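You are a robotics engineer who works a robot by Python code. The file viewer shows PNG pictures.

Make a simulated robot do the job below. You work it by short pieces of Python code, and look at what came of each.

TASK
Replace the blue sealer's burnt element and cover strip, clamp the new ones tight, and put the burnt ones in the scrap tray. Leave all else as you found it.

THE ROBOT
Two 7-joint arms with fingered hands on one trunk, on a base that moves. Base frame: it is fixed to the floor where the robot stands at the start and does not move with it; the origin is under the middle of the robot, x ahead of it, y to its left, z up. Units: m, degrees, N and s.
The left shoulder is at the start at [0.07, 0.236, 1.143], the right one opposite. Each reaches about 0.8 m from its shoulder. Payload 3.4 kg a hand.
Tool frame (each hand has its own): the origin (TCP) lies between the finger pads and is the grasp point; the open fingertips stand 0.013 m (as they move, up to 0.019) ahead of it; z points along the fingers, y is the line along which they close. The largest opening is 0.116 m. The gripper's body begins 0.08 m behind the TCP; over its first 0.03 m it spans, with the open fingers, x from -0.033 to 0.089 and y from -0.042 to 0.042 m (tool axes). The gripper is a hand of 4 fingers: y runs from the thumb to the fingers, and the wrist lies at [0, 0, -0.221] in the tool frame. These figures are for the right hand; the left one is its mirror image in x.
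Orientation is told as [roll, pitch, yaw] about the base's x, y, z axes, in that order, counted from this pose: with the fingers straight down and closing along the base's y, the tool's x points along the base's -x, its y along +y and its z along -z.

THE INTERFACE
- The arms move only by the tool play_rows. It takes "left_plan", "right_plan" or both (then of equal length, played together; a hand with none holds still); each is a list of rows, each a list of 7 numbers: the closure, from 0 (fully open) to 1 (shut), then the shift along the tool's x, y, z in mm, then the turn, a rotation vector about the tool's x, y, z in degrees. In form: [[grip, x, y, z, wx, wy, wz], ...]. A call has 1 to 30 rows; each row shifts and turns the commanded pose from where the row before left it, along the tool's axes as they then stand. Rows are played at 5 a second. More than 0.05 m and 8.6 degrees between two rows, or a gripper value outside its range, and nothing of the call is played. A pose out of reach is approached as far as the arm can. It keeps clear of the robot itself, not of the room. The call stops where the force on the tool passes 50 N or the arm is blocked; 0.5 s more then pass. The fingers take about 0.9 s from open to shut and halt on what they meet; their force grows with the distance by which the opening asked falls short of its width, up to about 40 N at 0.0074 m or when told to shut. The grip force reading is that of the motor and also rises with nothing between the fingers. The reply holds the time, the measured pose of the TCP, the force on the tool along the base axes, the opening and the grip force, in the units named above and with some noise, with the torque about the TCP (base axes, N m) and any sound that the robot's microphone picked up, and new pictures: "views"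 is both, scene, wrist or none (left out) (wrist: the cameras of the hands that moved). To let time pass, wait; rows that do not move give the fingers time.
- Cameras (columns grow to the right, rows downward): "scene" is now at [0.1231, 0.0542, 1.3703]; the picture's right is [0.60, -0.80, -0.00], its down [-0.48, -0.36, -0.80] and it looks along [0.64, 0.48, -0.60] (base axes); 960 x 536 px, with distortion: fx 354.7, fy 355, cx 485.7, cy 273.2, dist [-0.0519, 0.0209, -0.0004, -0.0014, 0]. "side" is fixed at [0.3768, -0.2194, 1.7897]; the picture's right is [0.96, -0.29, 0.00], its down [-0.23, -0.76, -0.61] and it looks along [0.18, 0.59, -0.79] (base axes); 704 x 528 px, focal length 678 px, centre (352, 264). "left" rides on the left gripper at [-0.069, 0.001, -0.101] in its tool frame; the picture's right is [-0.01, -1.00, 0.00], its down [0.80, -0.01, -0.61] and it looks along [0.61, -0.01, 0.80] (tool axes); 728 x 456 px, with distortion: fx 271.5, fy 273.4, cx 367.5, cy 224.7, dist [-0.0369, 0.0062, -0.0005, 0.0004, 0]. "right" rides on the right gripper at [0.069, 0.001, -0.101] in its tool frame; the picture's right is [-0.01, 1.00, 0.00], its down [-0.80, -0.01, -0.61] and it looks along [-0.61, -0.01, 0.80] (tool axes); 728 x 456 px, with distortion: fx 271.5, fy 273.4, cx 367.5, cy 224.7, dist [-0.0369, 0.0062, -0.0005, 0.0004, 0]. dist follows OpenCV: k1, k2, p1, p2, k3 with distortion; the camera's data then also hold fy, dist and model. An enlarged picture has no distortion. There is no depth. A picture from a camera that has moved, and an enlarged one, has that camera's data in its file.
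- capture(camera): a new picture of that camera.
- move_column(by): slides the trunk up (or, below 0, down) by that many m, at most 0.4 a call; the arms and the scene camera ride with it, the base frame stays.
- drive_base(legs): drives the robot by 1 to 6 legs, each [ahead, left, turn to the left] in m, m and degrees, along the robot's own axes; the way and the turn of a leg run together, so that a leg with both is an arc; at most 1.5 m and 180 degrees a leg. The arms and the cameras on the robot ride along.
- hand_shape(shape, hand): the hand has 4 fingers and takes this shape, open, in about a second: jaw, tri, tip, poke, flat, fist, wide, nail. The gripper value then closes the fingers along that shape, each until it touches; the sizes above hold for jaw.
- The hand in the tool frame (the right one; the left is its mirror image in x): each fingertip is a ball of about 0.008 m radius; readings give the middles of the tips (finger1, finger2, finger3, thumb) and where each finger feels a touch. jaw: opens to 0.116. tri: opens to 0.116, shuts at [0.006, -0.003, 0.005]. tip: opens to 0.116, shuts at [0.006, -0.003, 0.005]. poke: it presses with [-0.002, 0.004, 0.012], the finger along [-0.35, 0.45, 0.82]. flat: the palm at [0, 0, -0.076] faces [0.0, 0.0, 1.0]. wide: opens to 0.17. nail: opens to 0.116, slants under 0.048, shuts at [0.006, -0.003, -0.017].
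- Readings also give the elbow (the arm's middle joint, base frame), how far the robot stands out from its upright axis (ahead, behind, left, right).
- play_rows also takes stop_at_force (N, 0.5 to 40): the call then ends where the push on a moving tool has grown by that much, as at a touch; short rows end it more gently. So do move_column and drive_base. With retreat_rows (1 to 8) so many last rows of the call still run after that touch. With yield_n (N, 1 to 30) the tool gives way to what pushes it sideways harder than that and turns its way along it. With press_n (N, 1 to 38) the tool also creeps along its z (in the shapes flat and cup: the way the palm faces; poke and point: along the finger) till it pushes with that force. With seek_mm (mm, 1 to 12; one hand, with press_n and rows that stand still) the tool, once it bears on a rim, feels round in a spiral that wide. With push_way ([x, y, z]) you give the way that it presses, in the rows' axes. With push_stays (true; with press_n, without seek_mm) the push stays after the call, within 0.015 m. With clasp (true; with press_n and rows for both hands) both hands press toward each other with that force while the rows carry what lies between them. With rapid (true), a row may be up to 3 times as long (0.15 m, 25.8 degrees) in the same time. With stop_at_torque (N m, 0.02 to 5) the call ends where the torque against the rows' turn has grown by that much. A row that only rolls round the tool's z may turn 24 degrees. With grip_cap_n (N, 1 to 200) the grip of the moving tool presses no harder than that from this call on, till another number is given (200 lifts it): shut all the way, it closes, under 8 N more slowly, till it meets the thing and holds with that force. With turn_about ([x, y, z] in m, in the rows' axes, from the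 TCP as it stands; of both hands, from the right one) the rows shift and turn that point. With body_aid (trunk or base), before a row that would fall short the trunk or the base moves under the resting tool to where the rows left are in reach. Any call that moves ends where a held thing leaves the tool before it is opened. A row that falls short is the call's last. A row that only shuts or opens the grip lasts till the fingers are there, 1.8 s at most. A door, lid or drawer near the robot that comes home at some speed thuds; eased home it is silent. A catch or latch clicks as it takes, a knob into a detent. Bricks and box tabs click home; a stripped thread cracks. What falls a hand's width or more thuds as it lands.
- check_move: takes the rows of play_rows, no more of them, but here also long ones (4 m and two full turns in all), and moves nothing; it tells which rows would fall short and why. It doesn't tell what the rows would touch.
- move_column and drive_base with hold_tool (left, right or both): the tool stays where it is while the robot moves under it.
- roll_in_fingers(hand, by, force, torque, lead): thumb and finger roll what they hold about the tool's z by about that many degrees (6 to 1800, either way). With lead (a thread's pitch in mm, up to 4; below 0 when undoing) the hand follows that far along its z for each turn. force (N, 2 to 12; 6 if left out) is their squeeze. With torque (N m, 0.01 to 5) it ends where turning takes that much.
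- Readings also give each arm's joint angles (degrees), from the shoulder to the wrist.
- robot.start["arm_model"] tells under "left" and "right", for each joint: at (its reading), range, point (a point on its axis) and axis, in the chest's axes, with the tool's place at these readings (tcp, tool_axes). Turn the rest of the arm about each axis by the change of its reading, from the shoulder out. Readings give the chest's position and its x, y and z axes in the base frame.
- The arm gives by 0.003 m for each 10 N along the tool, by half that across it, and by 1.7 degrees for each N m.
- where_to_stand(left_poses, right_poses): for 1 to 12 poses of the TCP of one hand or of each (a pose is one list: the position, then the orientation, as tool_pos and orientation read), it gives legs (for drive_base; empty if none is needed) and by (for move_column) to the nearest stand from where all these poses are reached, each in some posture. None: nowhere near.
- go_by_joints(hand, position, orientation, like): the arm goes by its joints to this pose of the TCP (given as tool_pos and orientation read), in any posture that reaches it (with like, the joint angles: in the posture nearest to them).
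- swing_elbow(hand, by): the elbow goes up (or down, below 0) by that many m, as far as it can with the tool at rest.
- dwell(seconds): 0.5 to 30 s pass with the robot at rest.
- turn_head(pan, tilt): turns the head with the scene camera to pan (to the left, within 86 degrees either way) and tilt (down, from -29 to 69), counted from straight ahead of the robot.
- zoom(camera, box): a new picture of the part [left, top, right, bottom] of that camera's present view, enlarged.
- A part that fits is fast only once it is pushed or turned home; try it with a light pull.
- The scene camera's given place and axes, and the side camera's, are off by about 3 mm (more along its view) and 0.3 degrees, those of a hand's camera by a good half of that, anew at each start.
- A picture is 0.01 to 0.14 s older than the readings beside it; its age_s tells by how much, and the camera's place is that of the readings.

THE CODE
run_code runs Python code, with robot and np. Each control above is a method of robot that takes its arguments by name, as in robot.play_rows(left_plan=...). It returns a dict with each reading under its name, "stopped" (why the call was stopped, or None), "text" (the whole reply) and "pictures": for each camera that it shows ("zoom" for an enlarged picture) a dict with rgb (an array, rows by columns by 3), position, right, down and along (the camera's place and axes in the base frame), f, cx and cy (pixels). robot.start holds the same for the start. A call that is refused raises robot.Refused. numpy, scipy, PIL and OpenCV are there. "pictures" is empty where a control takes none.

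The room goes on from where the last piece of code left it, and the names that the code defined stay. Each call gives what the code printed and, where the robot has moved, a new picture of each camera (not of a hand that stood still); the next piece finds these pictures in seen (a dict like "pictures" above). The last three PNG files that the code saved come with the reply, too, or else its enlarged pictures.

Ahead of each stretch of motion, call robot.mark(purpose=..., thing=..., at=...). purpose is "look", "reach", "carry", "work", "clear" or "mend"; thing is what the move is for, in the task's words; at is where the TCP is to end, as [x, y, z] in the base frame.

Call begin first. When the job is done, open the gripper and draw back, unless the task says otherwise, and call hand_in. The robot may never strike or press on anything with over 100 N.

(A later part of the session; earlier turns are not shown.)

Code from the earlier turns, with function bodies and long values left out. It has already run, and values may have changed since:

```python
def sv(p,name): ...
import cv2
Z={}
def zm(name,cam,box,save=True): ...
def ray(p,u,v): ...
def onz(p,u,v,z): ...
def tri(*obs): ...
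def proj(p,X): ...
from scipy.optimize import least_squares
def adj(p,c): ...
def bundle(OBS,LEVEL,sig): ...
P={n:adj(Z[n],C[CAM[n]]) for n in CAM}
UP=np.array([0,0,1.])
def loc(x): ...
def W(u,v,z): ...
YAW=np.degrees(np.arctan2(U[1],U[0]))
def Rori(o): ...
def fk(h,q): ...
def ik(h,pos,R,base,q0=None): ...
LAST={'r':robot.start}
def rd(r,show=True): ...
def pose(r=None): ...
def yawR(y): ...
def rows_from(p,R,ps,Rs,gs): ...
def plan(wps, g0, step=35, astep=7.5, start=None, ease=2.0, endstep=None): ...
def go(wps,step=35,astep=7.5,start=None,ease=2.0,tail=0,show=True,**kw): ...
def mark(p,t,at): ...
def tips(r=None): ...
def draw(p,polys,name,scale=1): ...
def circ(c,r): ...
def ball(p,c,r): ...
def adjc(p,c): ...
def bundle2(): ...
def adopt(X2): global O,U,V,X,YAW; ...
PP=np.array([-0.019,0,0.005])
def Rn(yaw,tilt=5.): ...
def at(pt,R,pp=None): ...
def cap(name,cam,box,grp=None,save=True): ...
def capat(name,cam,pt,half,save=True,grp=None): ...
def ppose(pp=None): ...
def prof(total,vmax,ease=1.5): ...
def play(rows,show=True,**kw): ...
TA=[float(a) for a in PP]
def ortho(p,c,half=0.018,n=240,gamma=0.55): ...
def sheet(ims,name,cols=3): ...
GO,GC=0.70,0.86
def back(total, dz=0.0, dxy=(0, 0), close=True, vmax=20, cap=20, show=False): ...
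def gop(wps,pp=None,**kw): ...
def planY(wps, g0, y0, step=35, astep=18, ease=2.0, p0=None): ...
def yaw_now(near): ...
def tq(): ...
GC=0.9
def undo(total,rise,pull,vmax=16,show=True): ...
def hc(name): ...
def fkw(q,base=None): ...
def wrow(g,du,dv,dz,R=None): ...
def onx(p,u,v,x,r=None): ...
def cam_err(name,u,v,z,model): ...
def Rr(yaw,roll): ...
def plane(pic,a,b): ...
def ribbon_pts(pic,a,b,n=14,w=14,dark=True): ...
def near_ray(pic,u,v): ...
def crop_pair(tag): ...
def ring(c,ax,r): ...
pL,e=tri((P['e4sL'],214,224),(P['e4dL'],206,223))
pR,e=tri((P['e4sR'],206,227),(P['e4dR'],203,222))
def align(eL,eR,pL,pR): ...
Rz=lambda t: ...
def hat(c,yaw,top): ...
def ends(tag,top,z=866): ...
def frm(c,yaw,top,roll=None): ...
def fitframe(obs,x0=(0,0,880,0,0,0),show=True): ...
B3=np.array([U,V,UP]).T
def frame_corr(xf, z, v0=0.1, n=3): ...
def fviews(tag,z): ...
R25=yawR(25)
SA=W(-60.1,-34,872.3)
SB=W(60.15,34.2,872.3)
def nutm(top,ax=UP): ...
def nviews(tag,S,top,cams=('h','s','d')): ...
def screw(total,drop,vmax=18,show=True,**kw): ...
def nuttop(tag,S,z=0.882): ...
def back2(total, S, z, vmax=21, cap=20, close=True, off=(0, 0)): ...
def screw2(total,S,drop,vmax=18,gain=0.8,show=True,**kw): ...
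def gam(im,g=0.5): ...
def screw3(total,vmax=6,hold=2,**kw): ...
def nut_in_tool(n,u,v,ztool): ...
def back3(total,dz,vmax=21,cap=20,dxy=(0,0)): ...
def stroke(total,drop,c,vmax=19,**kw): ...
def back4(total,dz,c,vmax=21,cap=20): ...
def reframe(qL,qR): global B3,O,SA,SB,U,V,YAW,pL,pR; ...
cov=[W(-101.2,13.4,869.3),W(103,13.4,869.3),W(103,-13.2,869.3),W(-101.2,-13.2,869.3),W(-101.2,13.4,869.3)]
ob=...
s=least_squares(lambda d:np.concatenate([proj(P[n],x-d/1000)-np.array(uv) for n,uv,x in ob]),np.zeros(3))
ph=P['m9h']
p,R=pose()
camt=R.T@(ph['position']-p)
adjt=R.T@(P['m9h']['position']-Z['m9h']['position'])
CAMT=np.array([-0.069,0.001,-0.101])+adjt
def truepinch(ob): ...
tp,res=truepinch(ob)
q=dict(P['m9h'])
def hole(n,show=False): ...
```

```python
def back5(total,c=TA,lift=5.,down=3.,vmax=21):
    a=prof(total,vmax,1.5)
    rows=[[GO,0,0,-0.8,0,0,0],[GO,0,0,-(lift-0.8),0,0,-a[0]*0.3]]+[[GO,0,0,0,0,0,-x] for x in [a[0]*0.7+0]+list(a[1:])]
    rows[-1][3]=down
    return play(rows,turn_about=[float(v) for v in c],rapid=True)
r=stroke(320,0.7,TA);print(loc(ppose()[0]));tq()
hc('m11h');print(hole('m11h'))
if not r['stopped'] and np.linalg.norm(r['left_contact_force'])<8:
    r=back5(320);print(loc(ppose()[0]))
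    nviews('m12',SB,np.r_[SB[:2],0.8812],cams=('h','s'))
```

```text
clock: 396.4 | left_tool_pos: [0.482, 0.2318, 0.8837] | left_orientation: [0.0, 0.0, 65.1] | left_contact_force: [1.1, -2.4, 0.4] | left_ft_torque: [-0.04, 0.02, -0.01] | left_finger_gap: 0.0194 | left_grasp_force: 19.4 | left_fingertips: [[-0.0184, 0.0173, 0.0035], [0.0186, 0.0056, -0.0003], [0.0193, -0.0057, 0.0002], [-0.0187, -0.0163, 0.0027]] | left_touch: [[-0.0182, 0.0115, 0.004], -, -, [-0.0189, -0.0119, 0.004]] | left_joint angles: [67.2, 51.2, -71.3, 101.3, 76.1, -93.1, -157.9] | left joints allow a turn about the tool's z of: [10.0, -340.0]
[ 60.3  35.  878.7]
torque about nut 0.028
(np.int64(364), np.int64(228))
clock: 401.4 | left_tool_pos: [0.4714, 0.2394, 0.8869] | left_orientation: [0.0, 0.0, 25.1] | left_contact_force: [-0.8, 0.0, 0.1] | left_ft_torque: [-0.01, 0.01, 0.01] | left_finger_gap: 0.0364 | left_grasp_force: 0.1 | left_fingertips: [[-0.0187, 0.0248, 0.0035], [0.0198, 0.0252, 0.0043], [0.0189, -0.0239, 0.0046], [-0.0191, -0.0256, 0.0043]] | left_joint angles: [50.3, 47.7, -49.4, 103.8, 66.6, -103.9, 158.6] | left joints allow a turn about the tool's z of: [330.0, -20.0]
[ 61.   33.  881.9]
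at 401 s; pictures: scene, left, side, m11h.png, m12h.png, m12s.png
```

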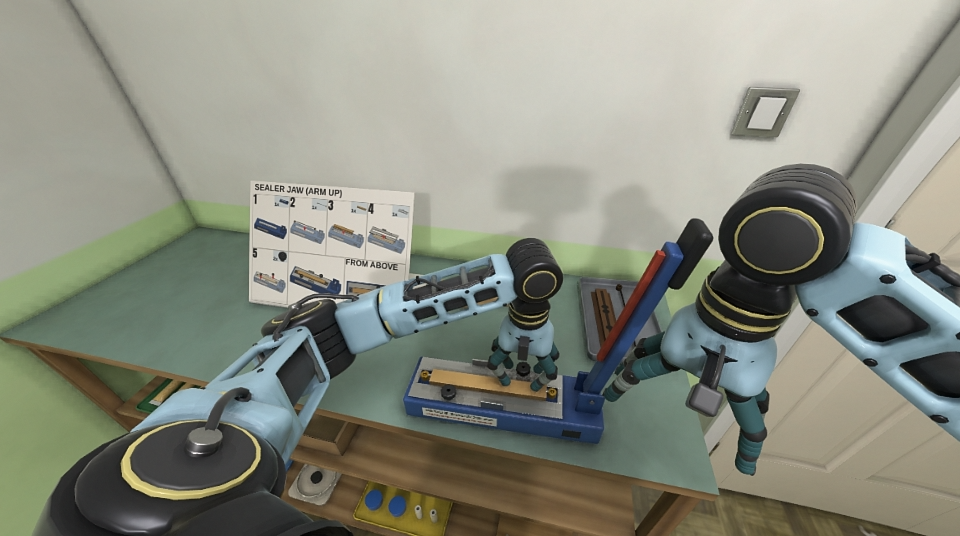

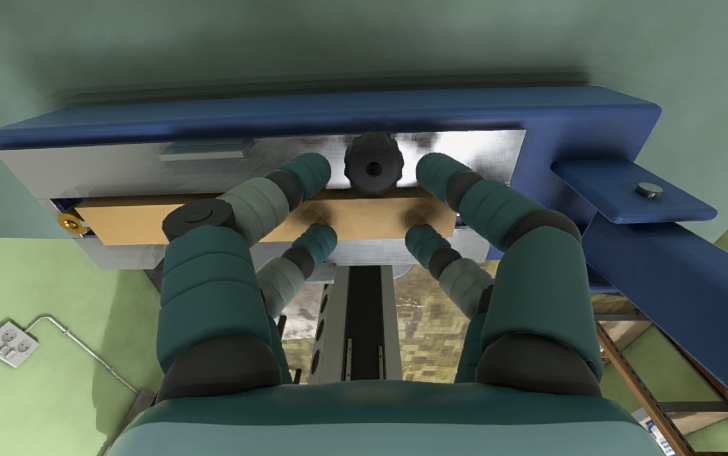

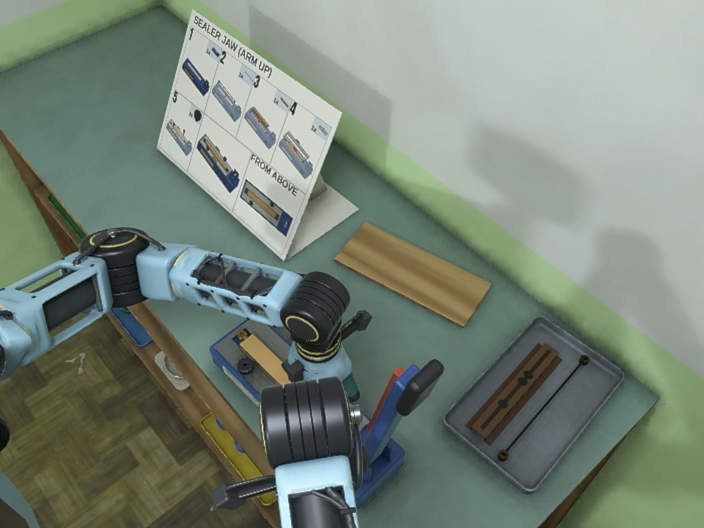

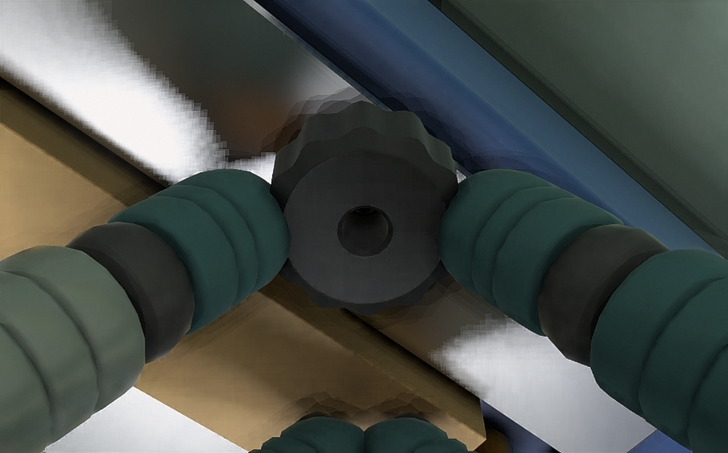

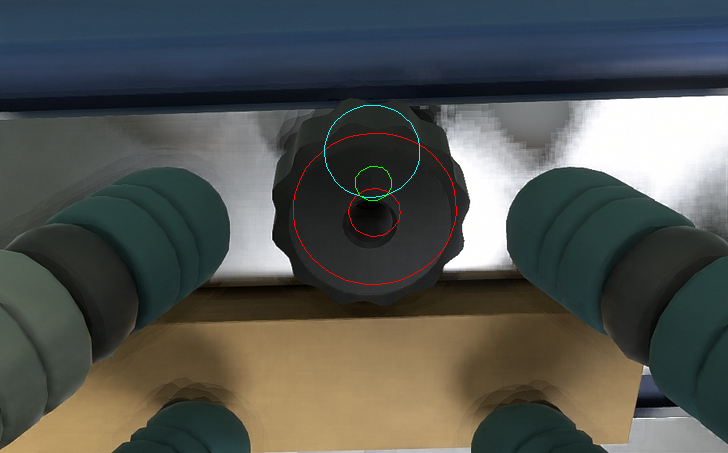

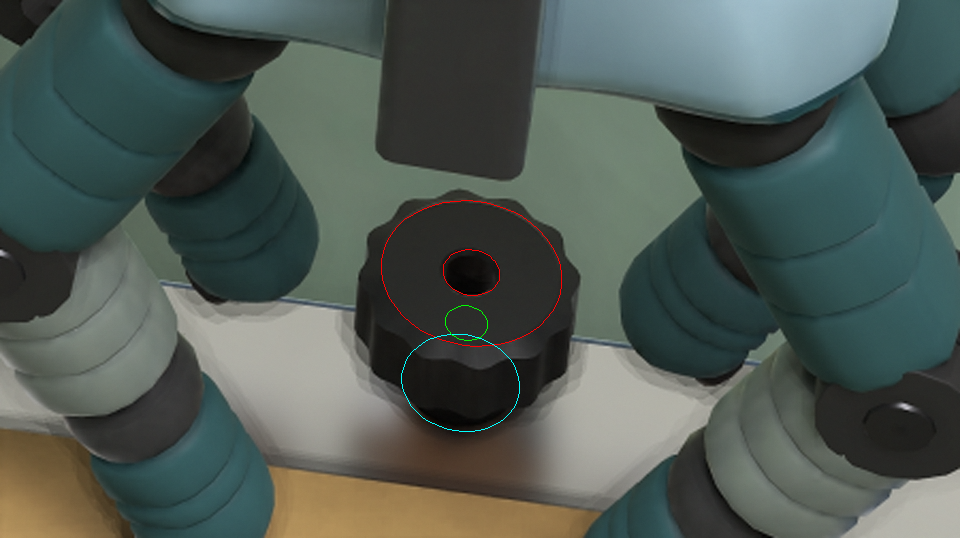

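```python
r=play([[GO,0,0,2.8,0,0,0],[GC,0,0,0,0,0,0]],grip_cap_n=20,show=False);print(loc(ppose()[0]),r['left_grasp_force'],r['left_contact_force'])
hc('m13h');print(hole('m13h'))
r=stroke(320,0.6,TA,stop_at_torque=0.2);print(loc(ppose()[0]));tq()
hc('m14h');print(hole('m14h'))
if not r['stopped'] and np.linalg.norm(r['left_contact_force'])<8:
    r=back5(320,lift=5.5);print(loc(ppose()[0]))
    nviews('m15',SB,np.r_[SB[:2],0.8805],cams=('h','s'))
```

```text
[ 59.9  33.1 879.3] 20.0 [-0.3, -0.7, -0.5]
(np.int64(365), np.int64(226))
clock: 407.3 | left_tool_pos: [0.4813, 0.2305, 0.8828] | left_orientation: [-0.2, 0.1, 64.8] | left_contact_force: [2.4, -1.1, -0.3] | left_ft_torque: [0.02, 0.01, 0.01] | left_finger_gap: 0.0186 | left_grasp_force: 20.1 | left_fingertips: [[-0.0192, 0.017, 0.0034], [0.0186, 0.0055, 0.0004], [0.019, -0.0053, 0.0004], [-0.0186, -0.0168, 0.0041]] | left_touch: [[-0.018, 0.0123, 0.0038], -, -, [-0.0192, -0.0122, 0.0042]] | left_joint angles: [67.9, 51.5, -72.0, 101.7, 76.5, -92.8, -157.7] | left joints allow a turn about the tool's z of: [10.0, -340.0]
[ 61.2  33.8 877.8]
torque about nut 0.06
(np.int64(366), np.int64(225))
clock: 412.4 | left_tool_pos: [0.4733, 0.2414, 0.8864] | left_orientation: [0.0, -0.1, 25.4] | left_contact_force: [-0.8, -0.1, 0.3] | left_ft_torque: [0.03, 0.0, -0.02] | left_finger_gap: 0.0363 | left_grasp_force: 0.0 | left_fingertips: [[-0.0195, 0.0259, 0.0037], [0.0194, 0.0244, 0.0055], [0.0187, -0.0245, 0.0042], [-0.0187, -0.0268, 0.0038]] | left_joint angles: [51.3, 48.3, -50.5, 103.9, 67.3, -103.1, 159.2] | left joints allow a turn about the tool's z of: [330.0, -20.0]
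[ 60.   35.6 881.4]
at 412 s; pictures: scene, side, m14h.png, m15h.png, m15s.png
```

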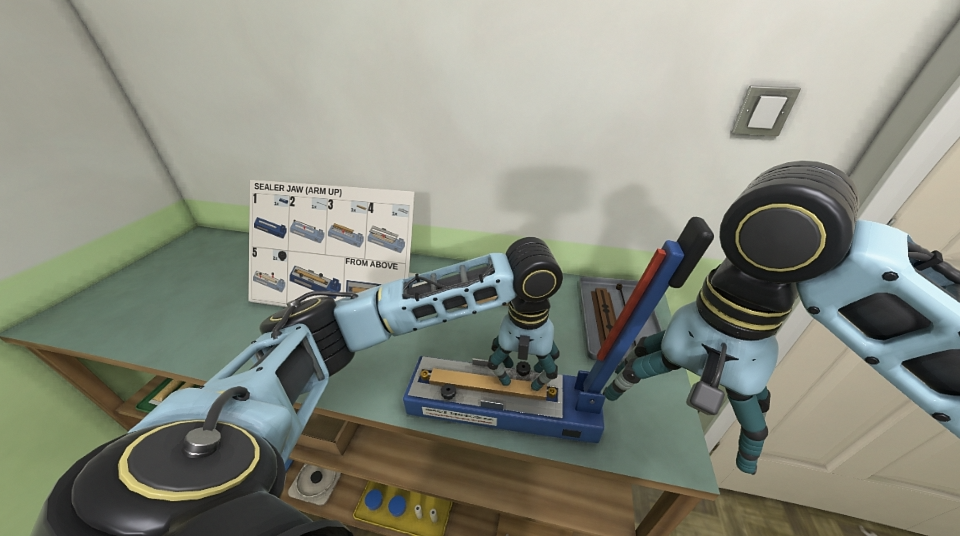

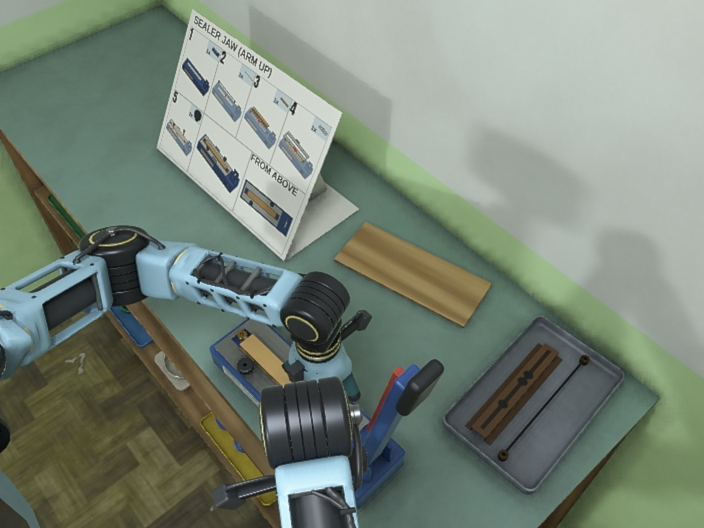

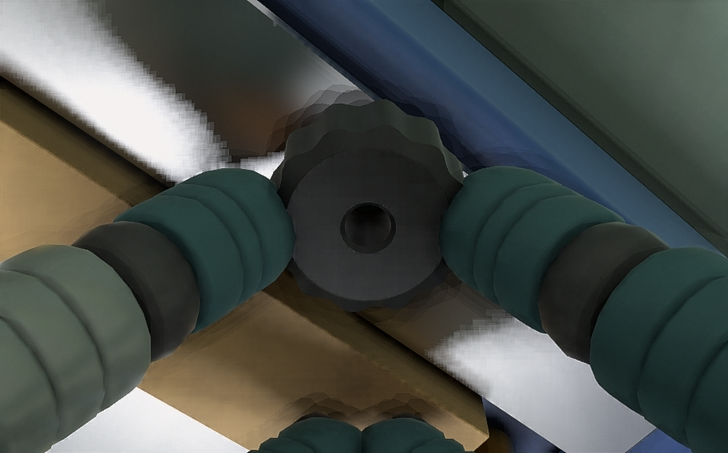

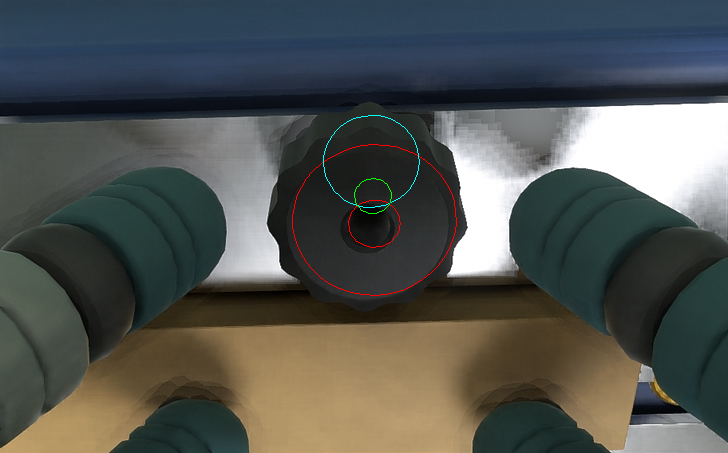

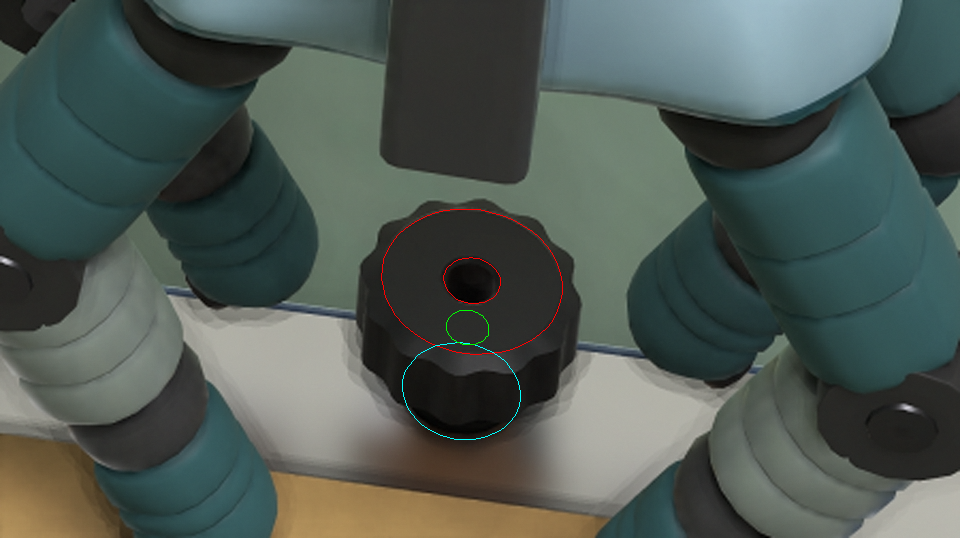

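```python
r=play([[GO,0.9,0,3.9,0,0,0],[GC,0,0,0,0,0,0]],grip_cap_n=25,show=False);print(loc(ppose()[0]),r['left_grasp_force'],r['left_contact_force'])
hc('m16h');print(hole('m16h'));tq()
a=[6,12,14,14,14,12,10,8]+[7]*16+[4]
r=play([[GC,0,0,0.3*x/sum(a),0,0,x] for x in a]+[[GC,0,0,0,0,0,0]]*2,turn_about=TA,rapid=True,stop_at_torque=0.17)
print(sum(a),loc(ppose()[0]));tq()
hc('m17h');cap('m17c','scene',[410,345,580,425],save=False);draw(P['m17c'],[(cov,'red'),([pL],'lime'),([pR],'lime')]+frm(W(-0.3,0.2,0),YAW,859.8)[:2],'m17c.png')
sheet([gam(P[n]['rgb'][60:360,220:520]) for n in('m16h','m17h')],'cmp.png',2)
```

```text
[ 60.4  33.5 877.1] 25.1 [1.5, -1.3, -0.2]
(np.int64(366), np.int64(225))
torque about nut -0.055
clock: 422.1 | left_tool_pos: [0.5076, 0.2498, 0.8822] | left_orientation: [0.0, 0.2, 179.5] | left_contact_force: [6.6, -0.6, 0.0] | left_mean force: [5.79, -0.14, 0.11] | left_ft_torque: [0.0, -0.04, 0.14] | left_finger_gap: 0.0176 | left_grasp_force: 25.0 | left_fingertips: [[-0.0191, 0.0166, 0.0038], [0.0195, 0.0051, 0.0003], [0.019, -0.0051, 0.0003], [-0.0177, -0.017, 0.0037]] | left_touch: [[-0.0188, 0.0129, 0.0044], -, -, [-0.0171, -0.0127, 0.004]] | left_joint angles: [64.8, 48.5, -65.8, 94.0, 73.6, -95.4, -49.6] | left joints allow a turn about the tool's z of: [120.0, -230.0]
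206 [ 58.8  34.2 877.1]
torque about nut 0.138
at 422 s; pictures: scene, left, side, m17h.png, m17c.png, cmp.png
```

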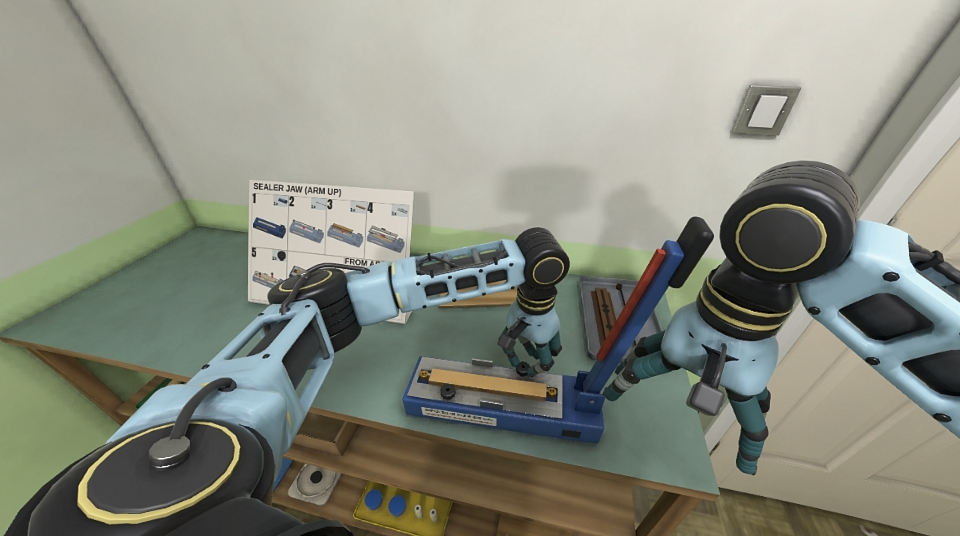

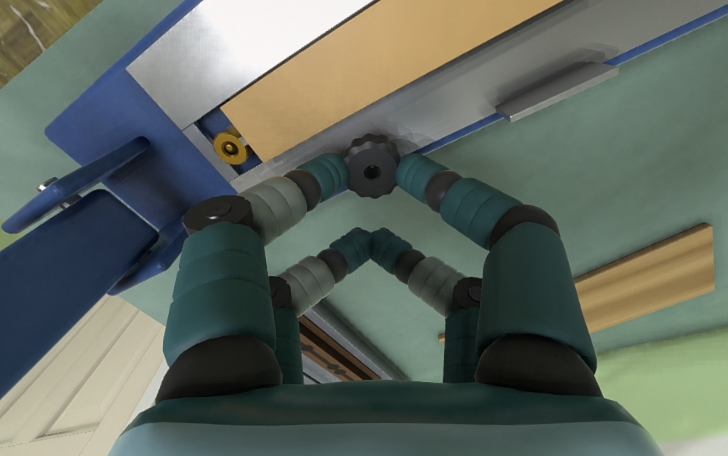

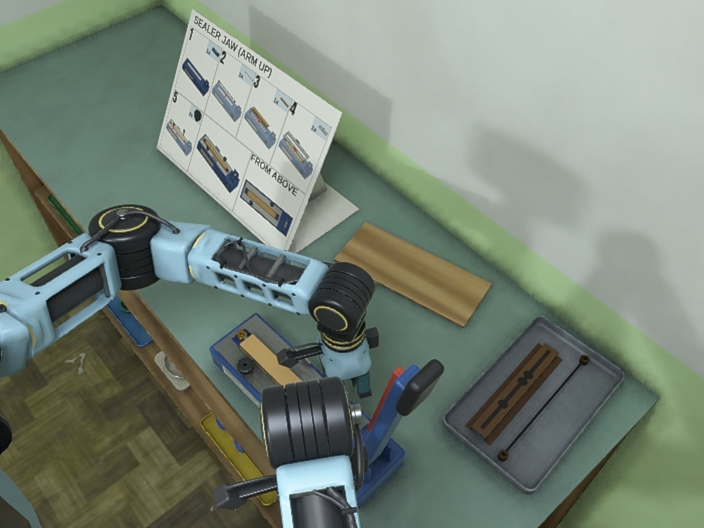

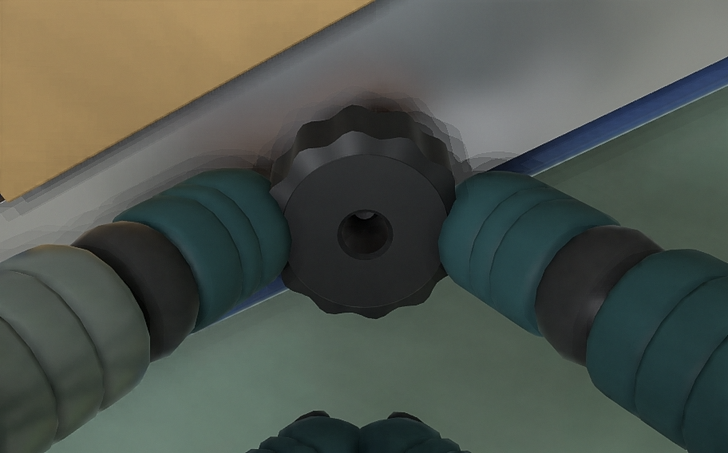

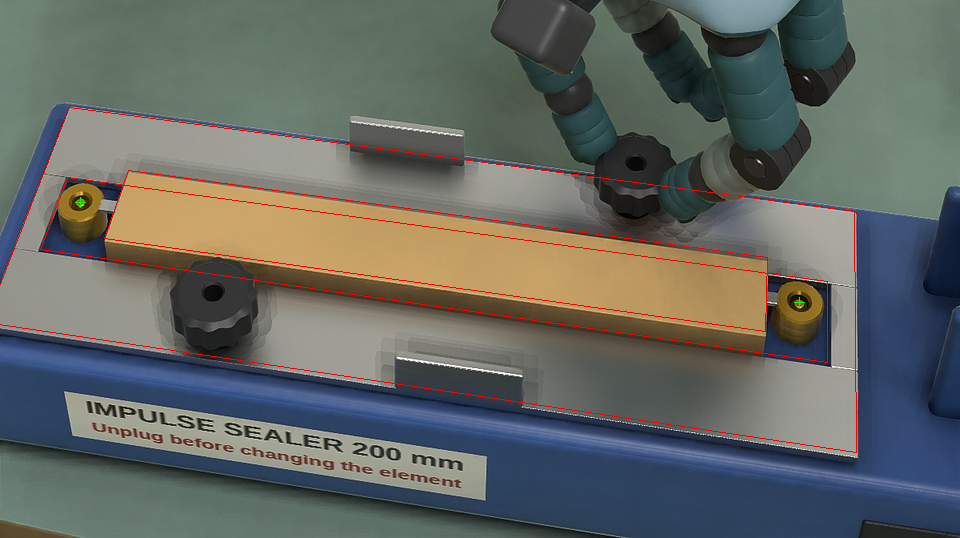

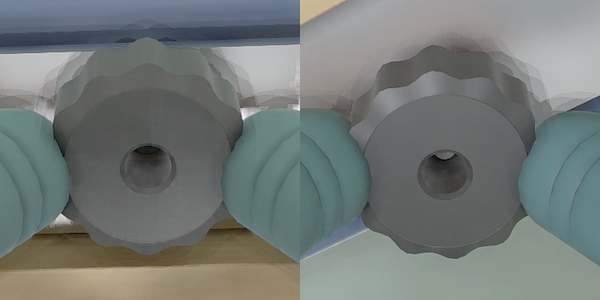

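```python
def snug(total,dx=0,dy=0,step=5,hold=2,**kw):
    n=int(round(total/step));rows=[[GC,0,0,0,0,0,total/n] for i in range(n)]
    for k in(0,1): rows[k][1]=dx/2;rows[k][2]=dy/2
    r=play(rows+[[GC,0,0,0,0,0,0]]*hold,turn_about=TA,**kw);tq();return r
r=snug(45,dx=0.9,stop_at_torque=0.14)
hc('m18h');sheet([gam(P[n]['rgb'][60:360,220:520]) for n in('m16h','m17h','m18h')],'cmp.png',3)
```

```text
clock: 425.0 | left_tool_pos: [0.5034, 0.2344, 0.8819] | left_orientation: [0.0, 0.2, 134.2] | left_contact_force: [2.3, -2.7, 0.6] | left_mean force: [2.9, -2.18, 0.23] | left_ft_torque: [-0.01, -0.03, 0.25] | left_finger_gap: 0.0177 | left_grasp_force: 24.5 | left_fingertips: [[-0.0191, 0.0166, 0.0038], [0.0195, 0.0051, 0.0003], [0.019, -0.0051, 0.0003], [-0.0196, -0.0162, 0.004]] | left_touch: [[-0.0185, 0.0124, 0.003], -, -, [-0.0199, -0.0121, 0.0041]] | left_joint angles: [67.0, 48.1, -69.5, 95.2, 75.1, -93.9, -92.2] | left joints allow a turn about the tool's z of: [80.0, -270.0]
torque about nut 0.261
at 425 s; pictures: scene, left, side, m18h.png, cmp.png
```

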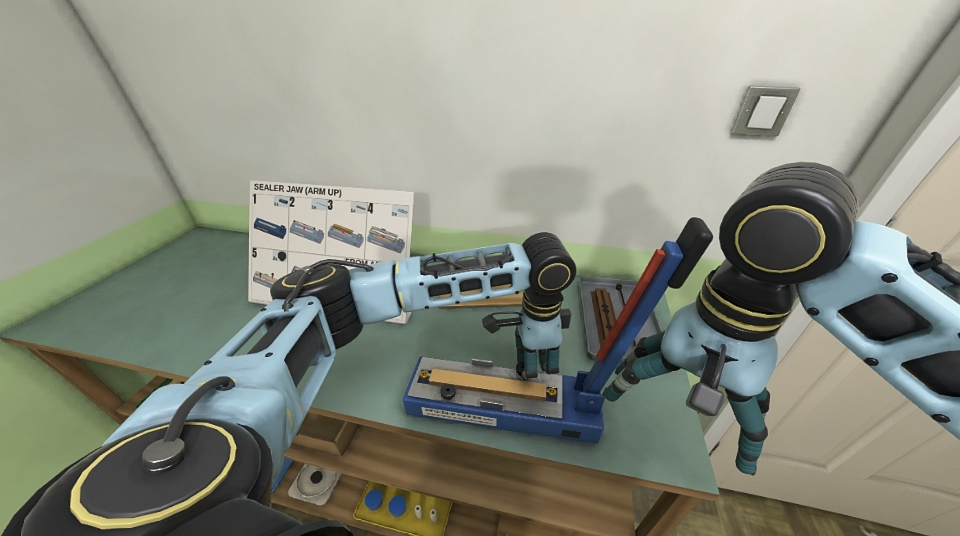

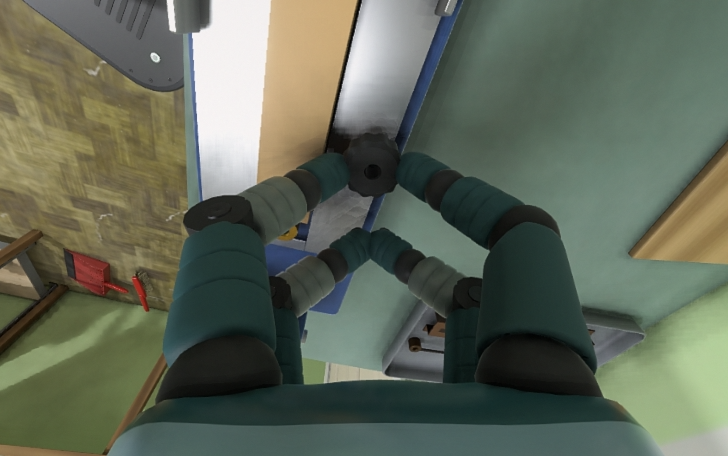

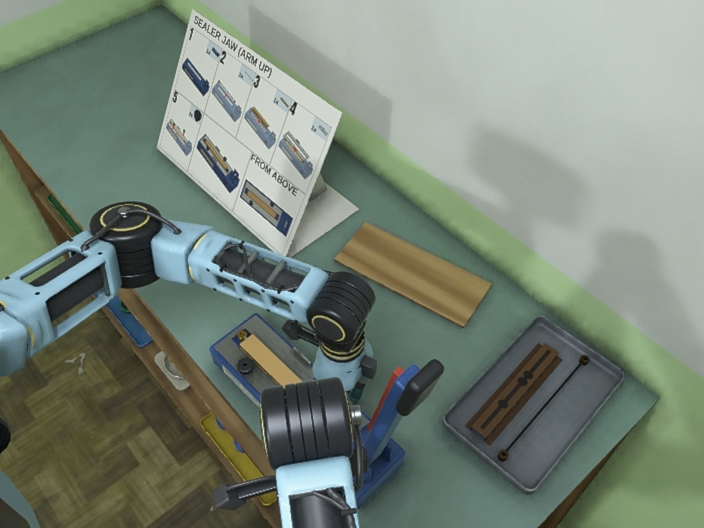

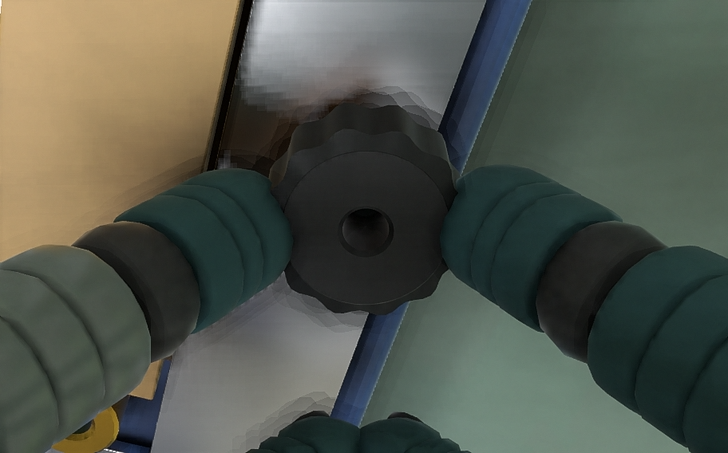

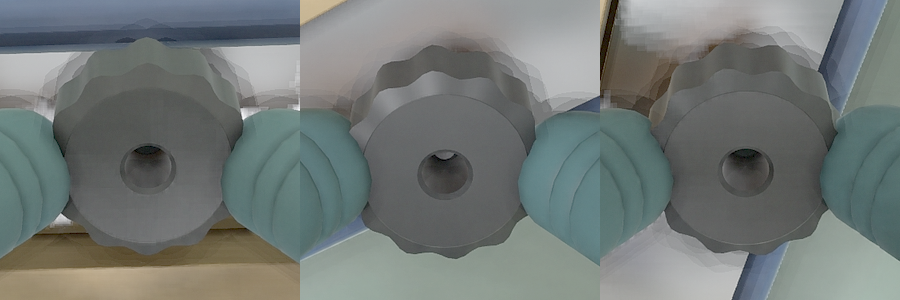

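```python
pp_,R=ppose()
mark('clear','second clamp nut',at(pp_+UP*0.02,R))
r=play([[GO,0,0,-0.8,0,0,0]],turn_about=TA,show=False)
pp_,R=ppose();y0=LAST['r']['left_orientation'][2]-360
tA=np.r_[SA[:2],0.8835]
mark('reach','clamp nut',at(np.r_[SA[:2],0.877],yawR(15)))
rows=planY([(pp_+UP*0.022,y0+3,GO),(np.r_[SA[:2],0.902],10,GO),(tA,15,GO)],GO,y0,step=16,astep=19)
print(len(rows),robot.check_move(left_plan=rows)['text'][:200])
r=play(rows+[[GO,0,0,0,0,0,0]],turn_about=TA,rapid=True)
print(loc(ppose()[0]))
nviews('a1',SA,np.r_[SA[:2],0.8802])
```

```text
17 every row is in reach
left fingertips at the last pose, as now bent (base frame): [[0.397, 0.338, 0.884], [0.36, 0.328, 0.883], [0.373, 0.279, 0.883], [0.41, 0.289, 0.884]]
clock: 430.4 | left_tool_pos: [0.3539, 0.3175, 0.888] | left_orientation: [0.0, -0.2, 14.9] | left_contact_force: [0.1, 0.3, 0.0] | left_ft_torque: [0.01, 0.0, -0.01] | left_finger_gap: 0.0339 | left_grasp_force: 0.0 | left_fingertips: [[-0.0192, 0.0263, 0.0038], [0.0186, 0.0251, 0.0058], [0.0184, -0.025, 0.0048], [-0.0188, -0.0248, 0.0052]] | left_joint angles: [49.1, 85.1, -57.9, 130.7, 81.4, -85.4, 149.8] | left joints allow a turn about the tool's z of: [320.0, -20.0]
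[-59.3 -35.4 883.1]
at 430 s; pictures: scene, left, side, a1h.png, a1s.png, a1d.png
```

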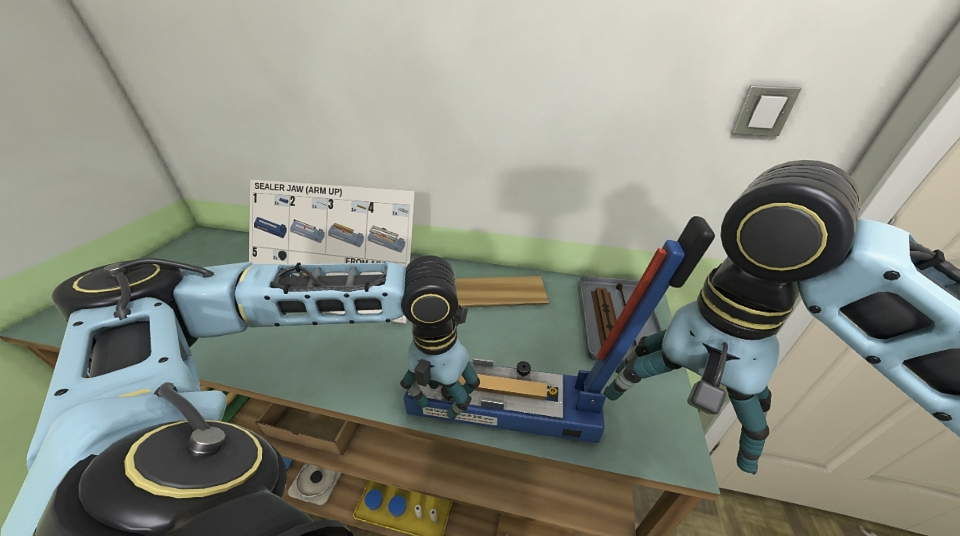

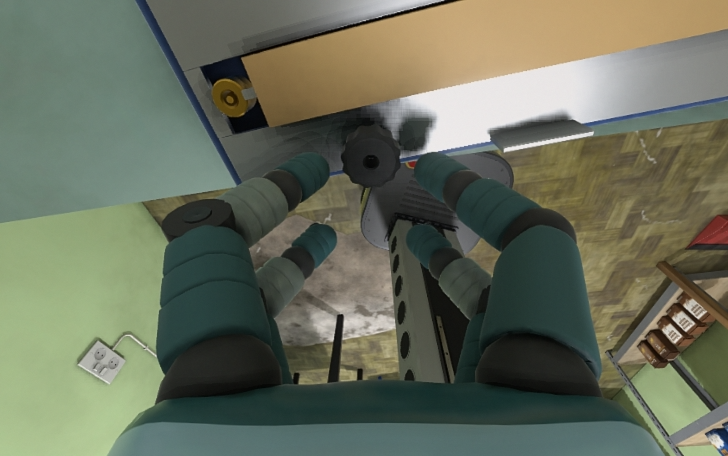

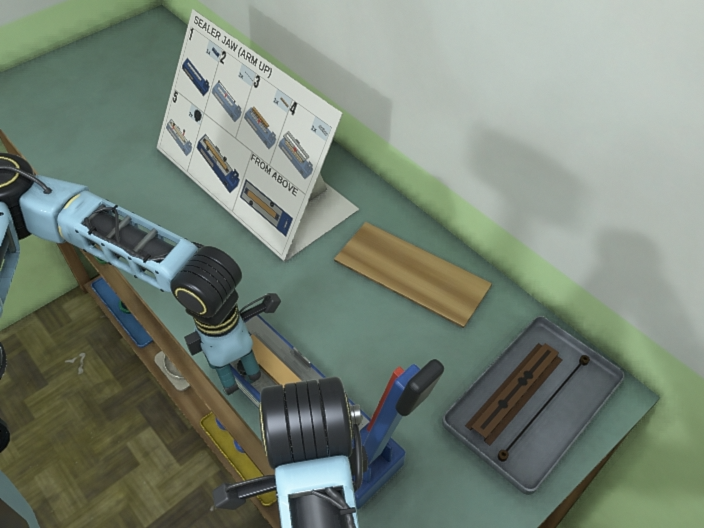

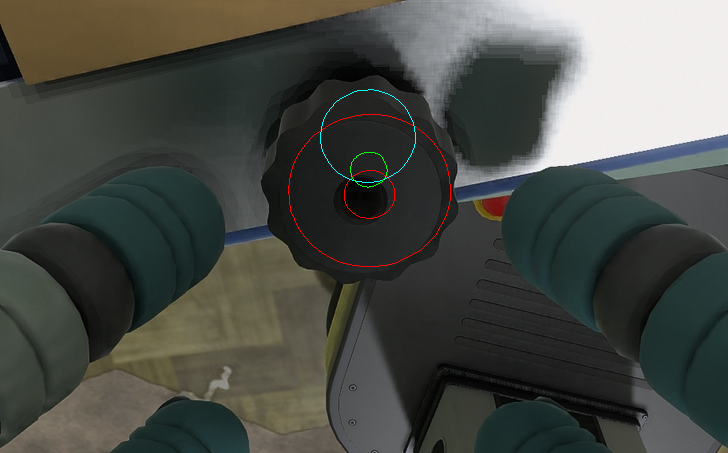

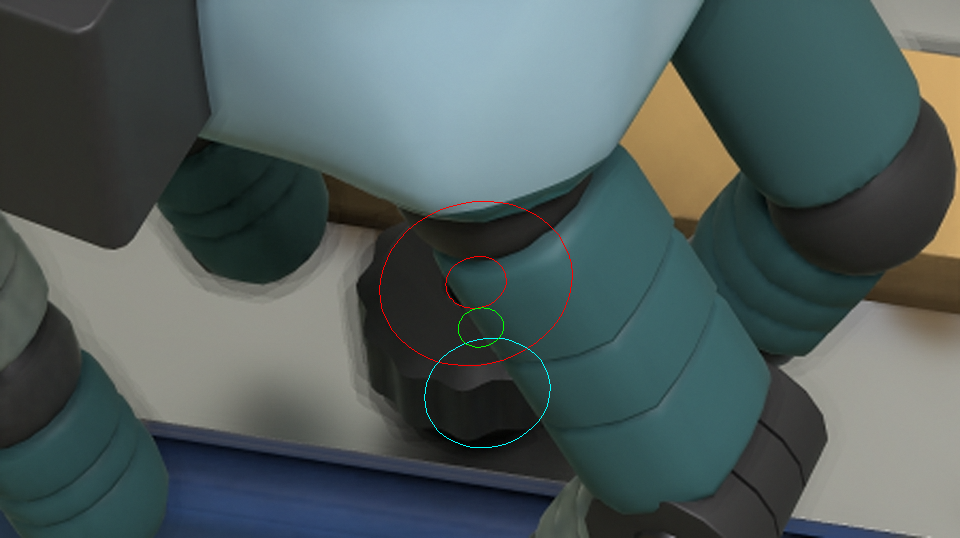

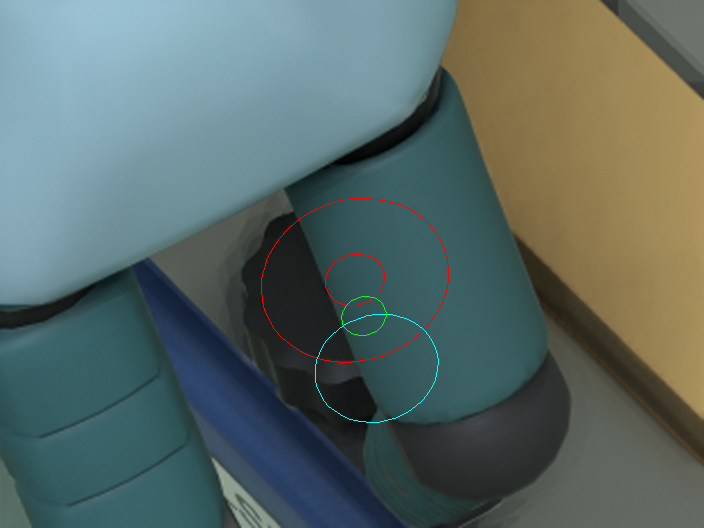

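```python
mark('work','clamp nut',at(np.r_[SA[:2],0.877],yawR(-140)))
r=play([[GO,-1.9,0.4,3.6,0,0,0],[GO,0,0,2.5,0,0,0],[GC,0,0,0,0,0,0]],grip_cap_n=25,show=False);print(loc(ppose()[0]),r['left_grasp_force'],r['left_contact_force'])
hc('a2h');print(hole('a2h'));tq()
a=[4]+[7]*15+[4]
r=play([[GC,0,0,0.2*x/sum(a),0,0,x] for x in a]+[[GC,0,0,0,0,0,0]]*2,turn_about=TA,stop_at_torque=0.22)
print(sum(a),loc(ppose()[0]));tq()
hc('a3h')
sheet([gam(P[n]['rgb'][60:360,220:520]) for n in('a2h','a3h')],'cmp.png',2)
```

```text
[-58.9 -34.4 875.5] 24.8 [0.6, -1.7, -0.6]
(np.int64(358), np.int64(238))
torque about nut -0.096
clock: 437.9 | left_tool_pos: [0.3759, 0.3424, 0.8825] | left_orientation: [-0.1, 0.4, -97.8] | left_contact_force: [-2.6, -2.2, -0.7] | left_mean force: [-2.45, -0.46, -0.49] | left_ft_torque: [0.07, 0.05, 0.2] | left_finger_gap: 0.0161 | left_grasp_force: 24.0 | left_fingertips: [[-0.019, 0.0169, 0.0043], [0.0186, 0.0043, 0.0003], [0.0185, -0.0056, 0.0002], [-0.0185, -0.016, 0.0052]] | left_touch: [[-0.0187, 0.0117, 0.0037], -, -, [-0.0184, -0.0118, 0.0055]] | left_joint angles: [48.6, 83.4, -58.3, 123.5, 80.6, -84.7, 31.2] | left joints allow a turn about the tool's z of: [200.0, -140.0]
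113 [-59.9 -33.9 877.4]
torque about nut 0.245
at 438 s; pictures: scene, left, side, a2h.png, a3h.png, cmp.png
```

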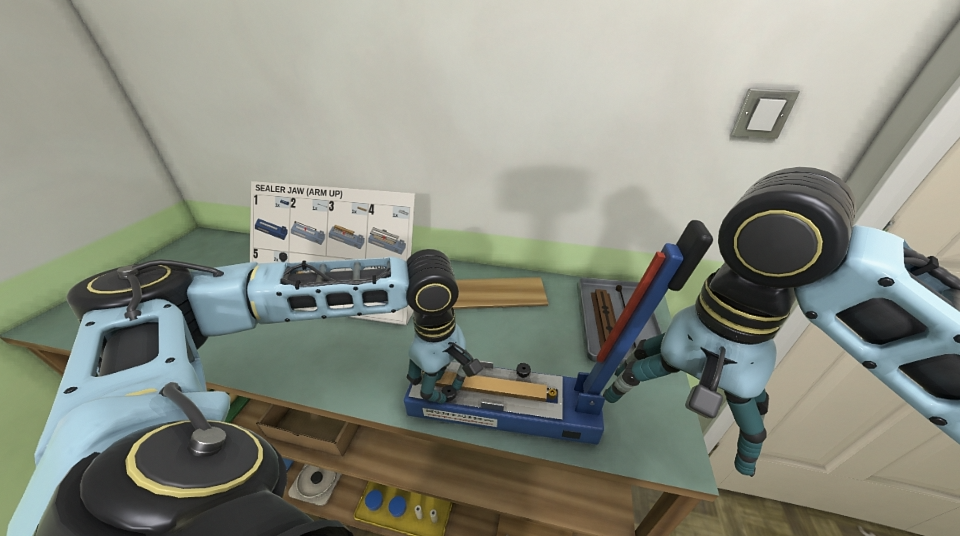

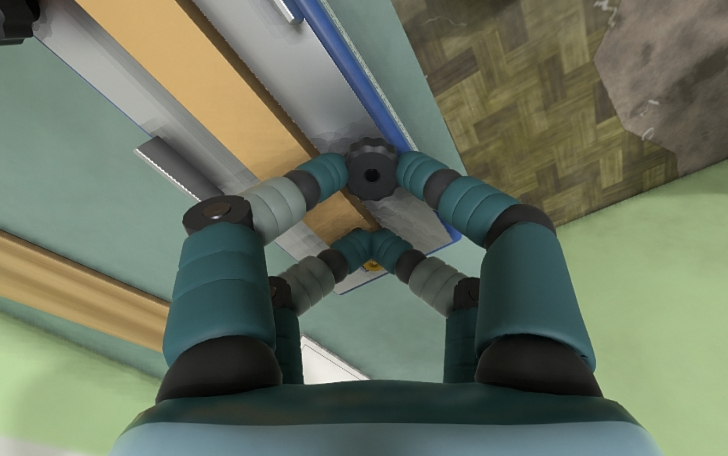

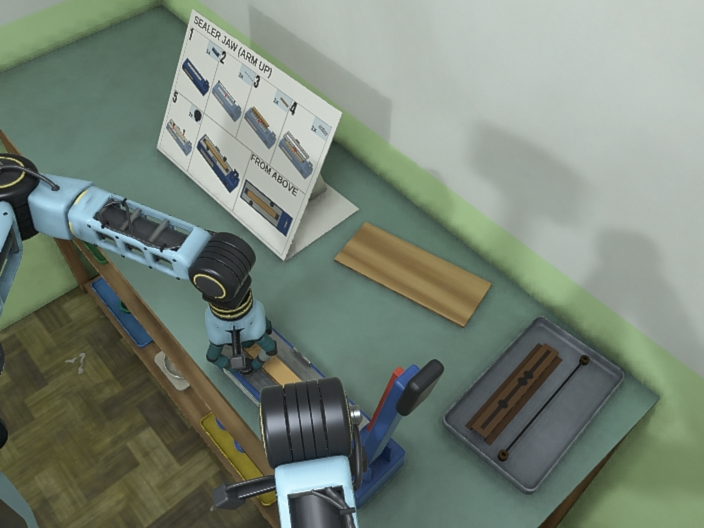

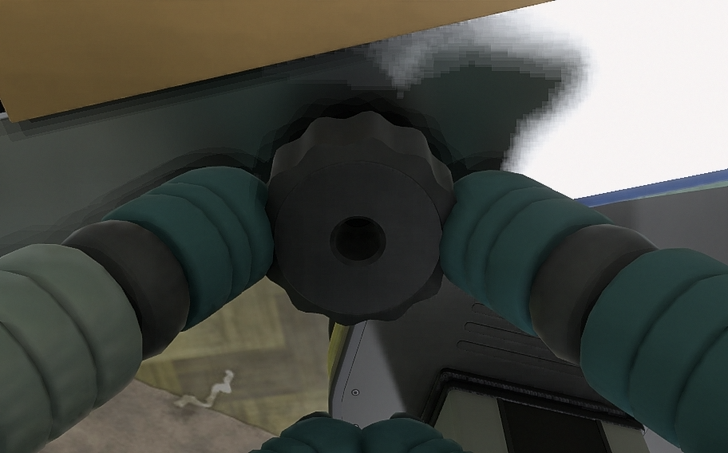

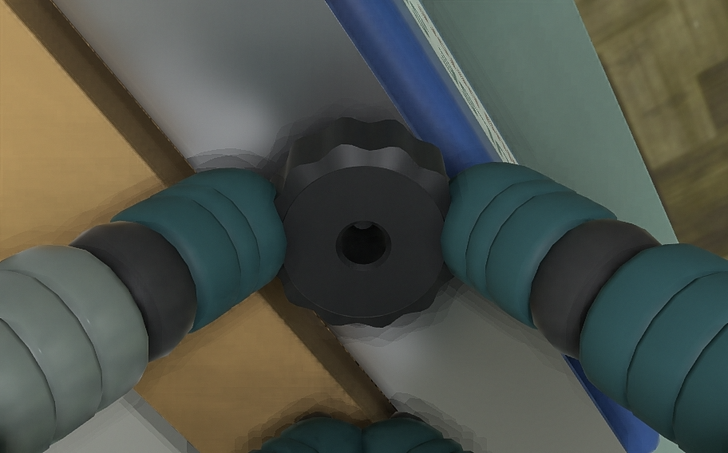

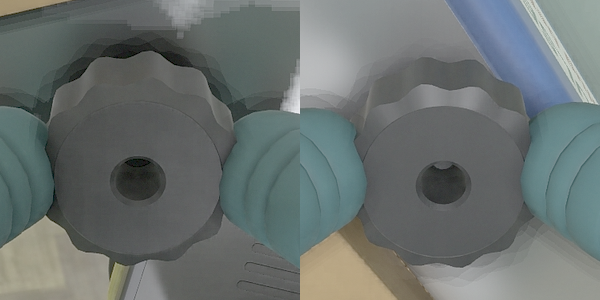

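```python
r=snug(12,step=4,hold=3,stop_at_torque=0.1)
hc('a4h');sheet([gam(P[n]['rgb'][60:360,220:520]) for n in('a2h','a3h','a4h')],'cmp.png',3)
```

```text
clock: 439.8 | left_tool_pos: [0.3792, 0.3408, 0.8817] | left_orientation: [-0.2, 0.2, -109.6] | left_contact_force: [-2.9, -0.7, 0.3] | left_mean force: [-3.31, -0.05, -0.01] | left_ft_torque: [0.05, 0.02, 0.23] | left_finger_gap: 0.0159 | left_grasp_force: 23.5 | left_fingertips: [[-0.019, 0.0169, 0.0043], [0.0186, 0.0043, 0.0003], [0.0185, -0.0056, 0.0002], [-0.0185, -0.016, 0.0052]] | left_touch: [[-0.0189, 0.0118, 0.0044], -, -, [-0.0191, -0.0114, 0.0046]] | left_joint angles: [48.6, 82.4, -58.0, 122.6, 80.6, -85.2, 19.2] | left joints allow a turn about the tool's z of: [190.0, -150.0]
torque about nut 0.289
at 440 s; pictures: scene, left, side, a4h.png, cmp.png
```

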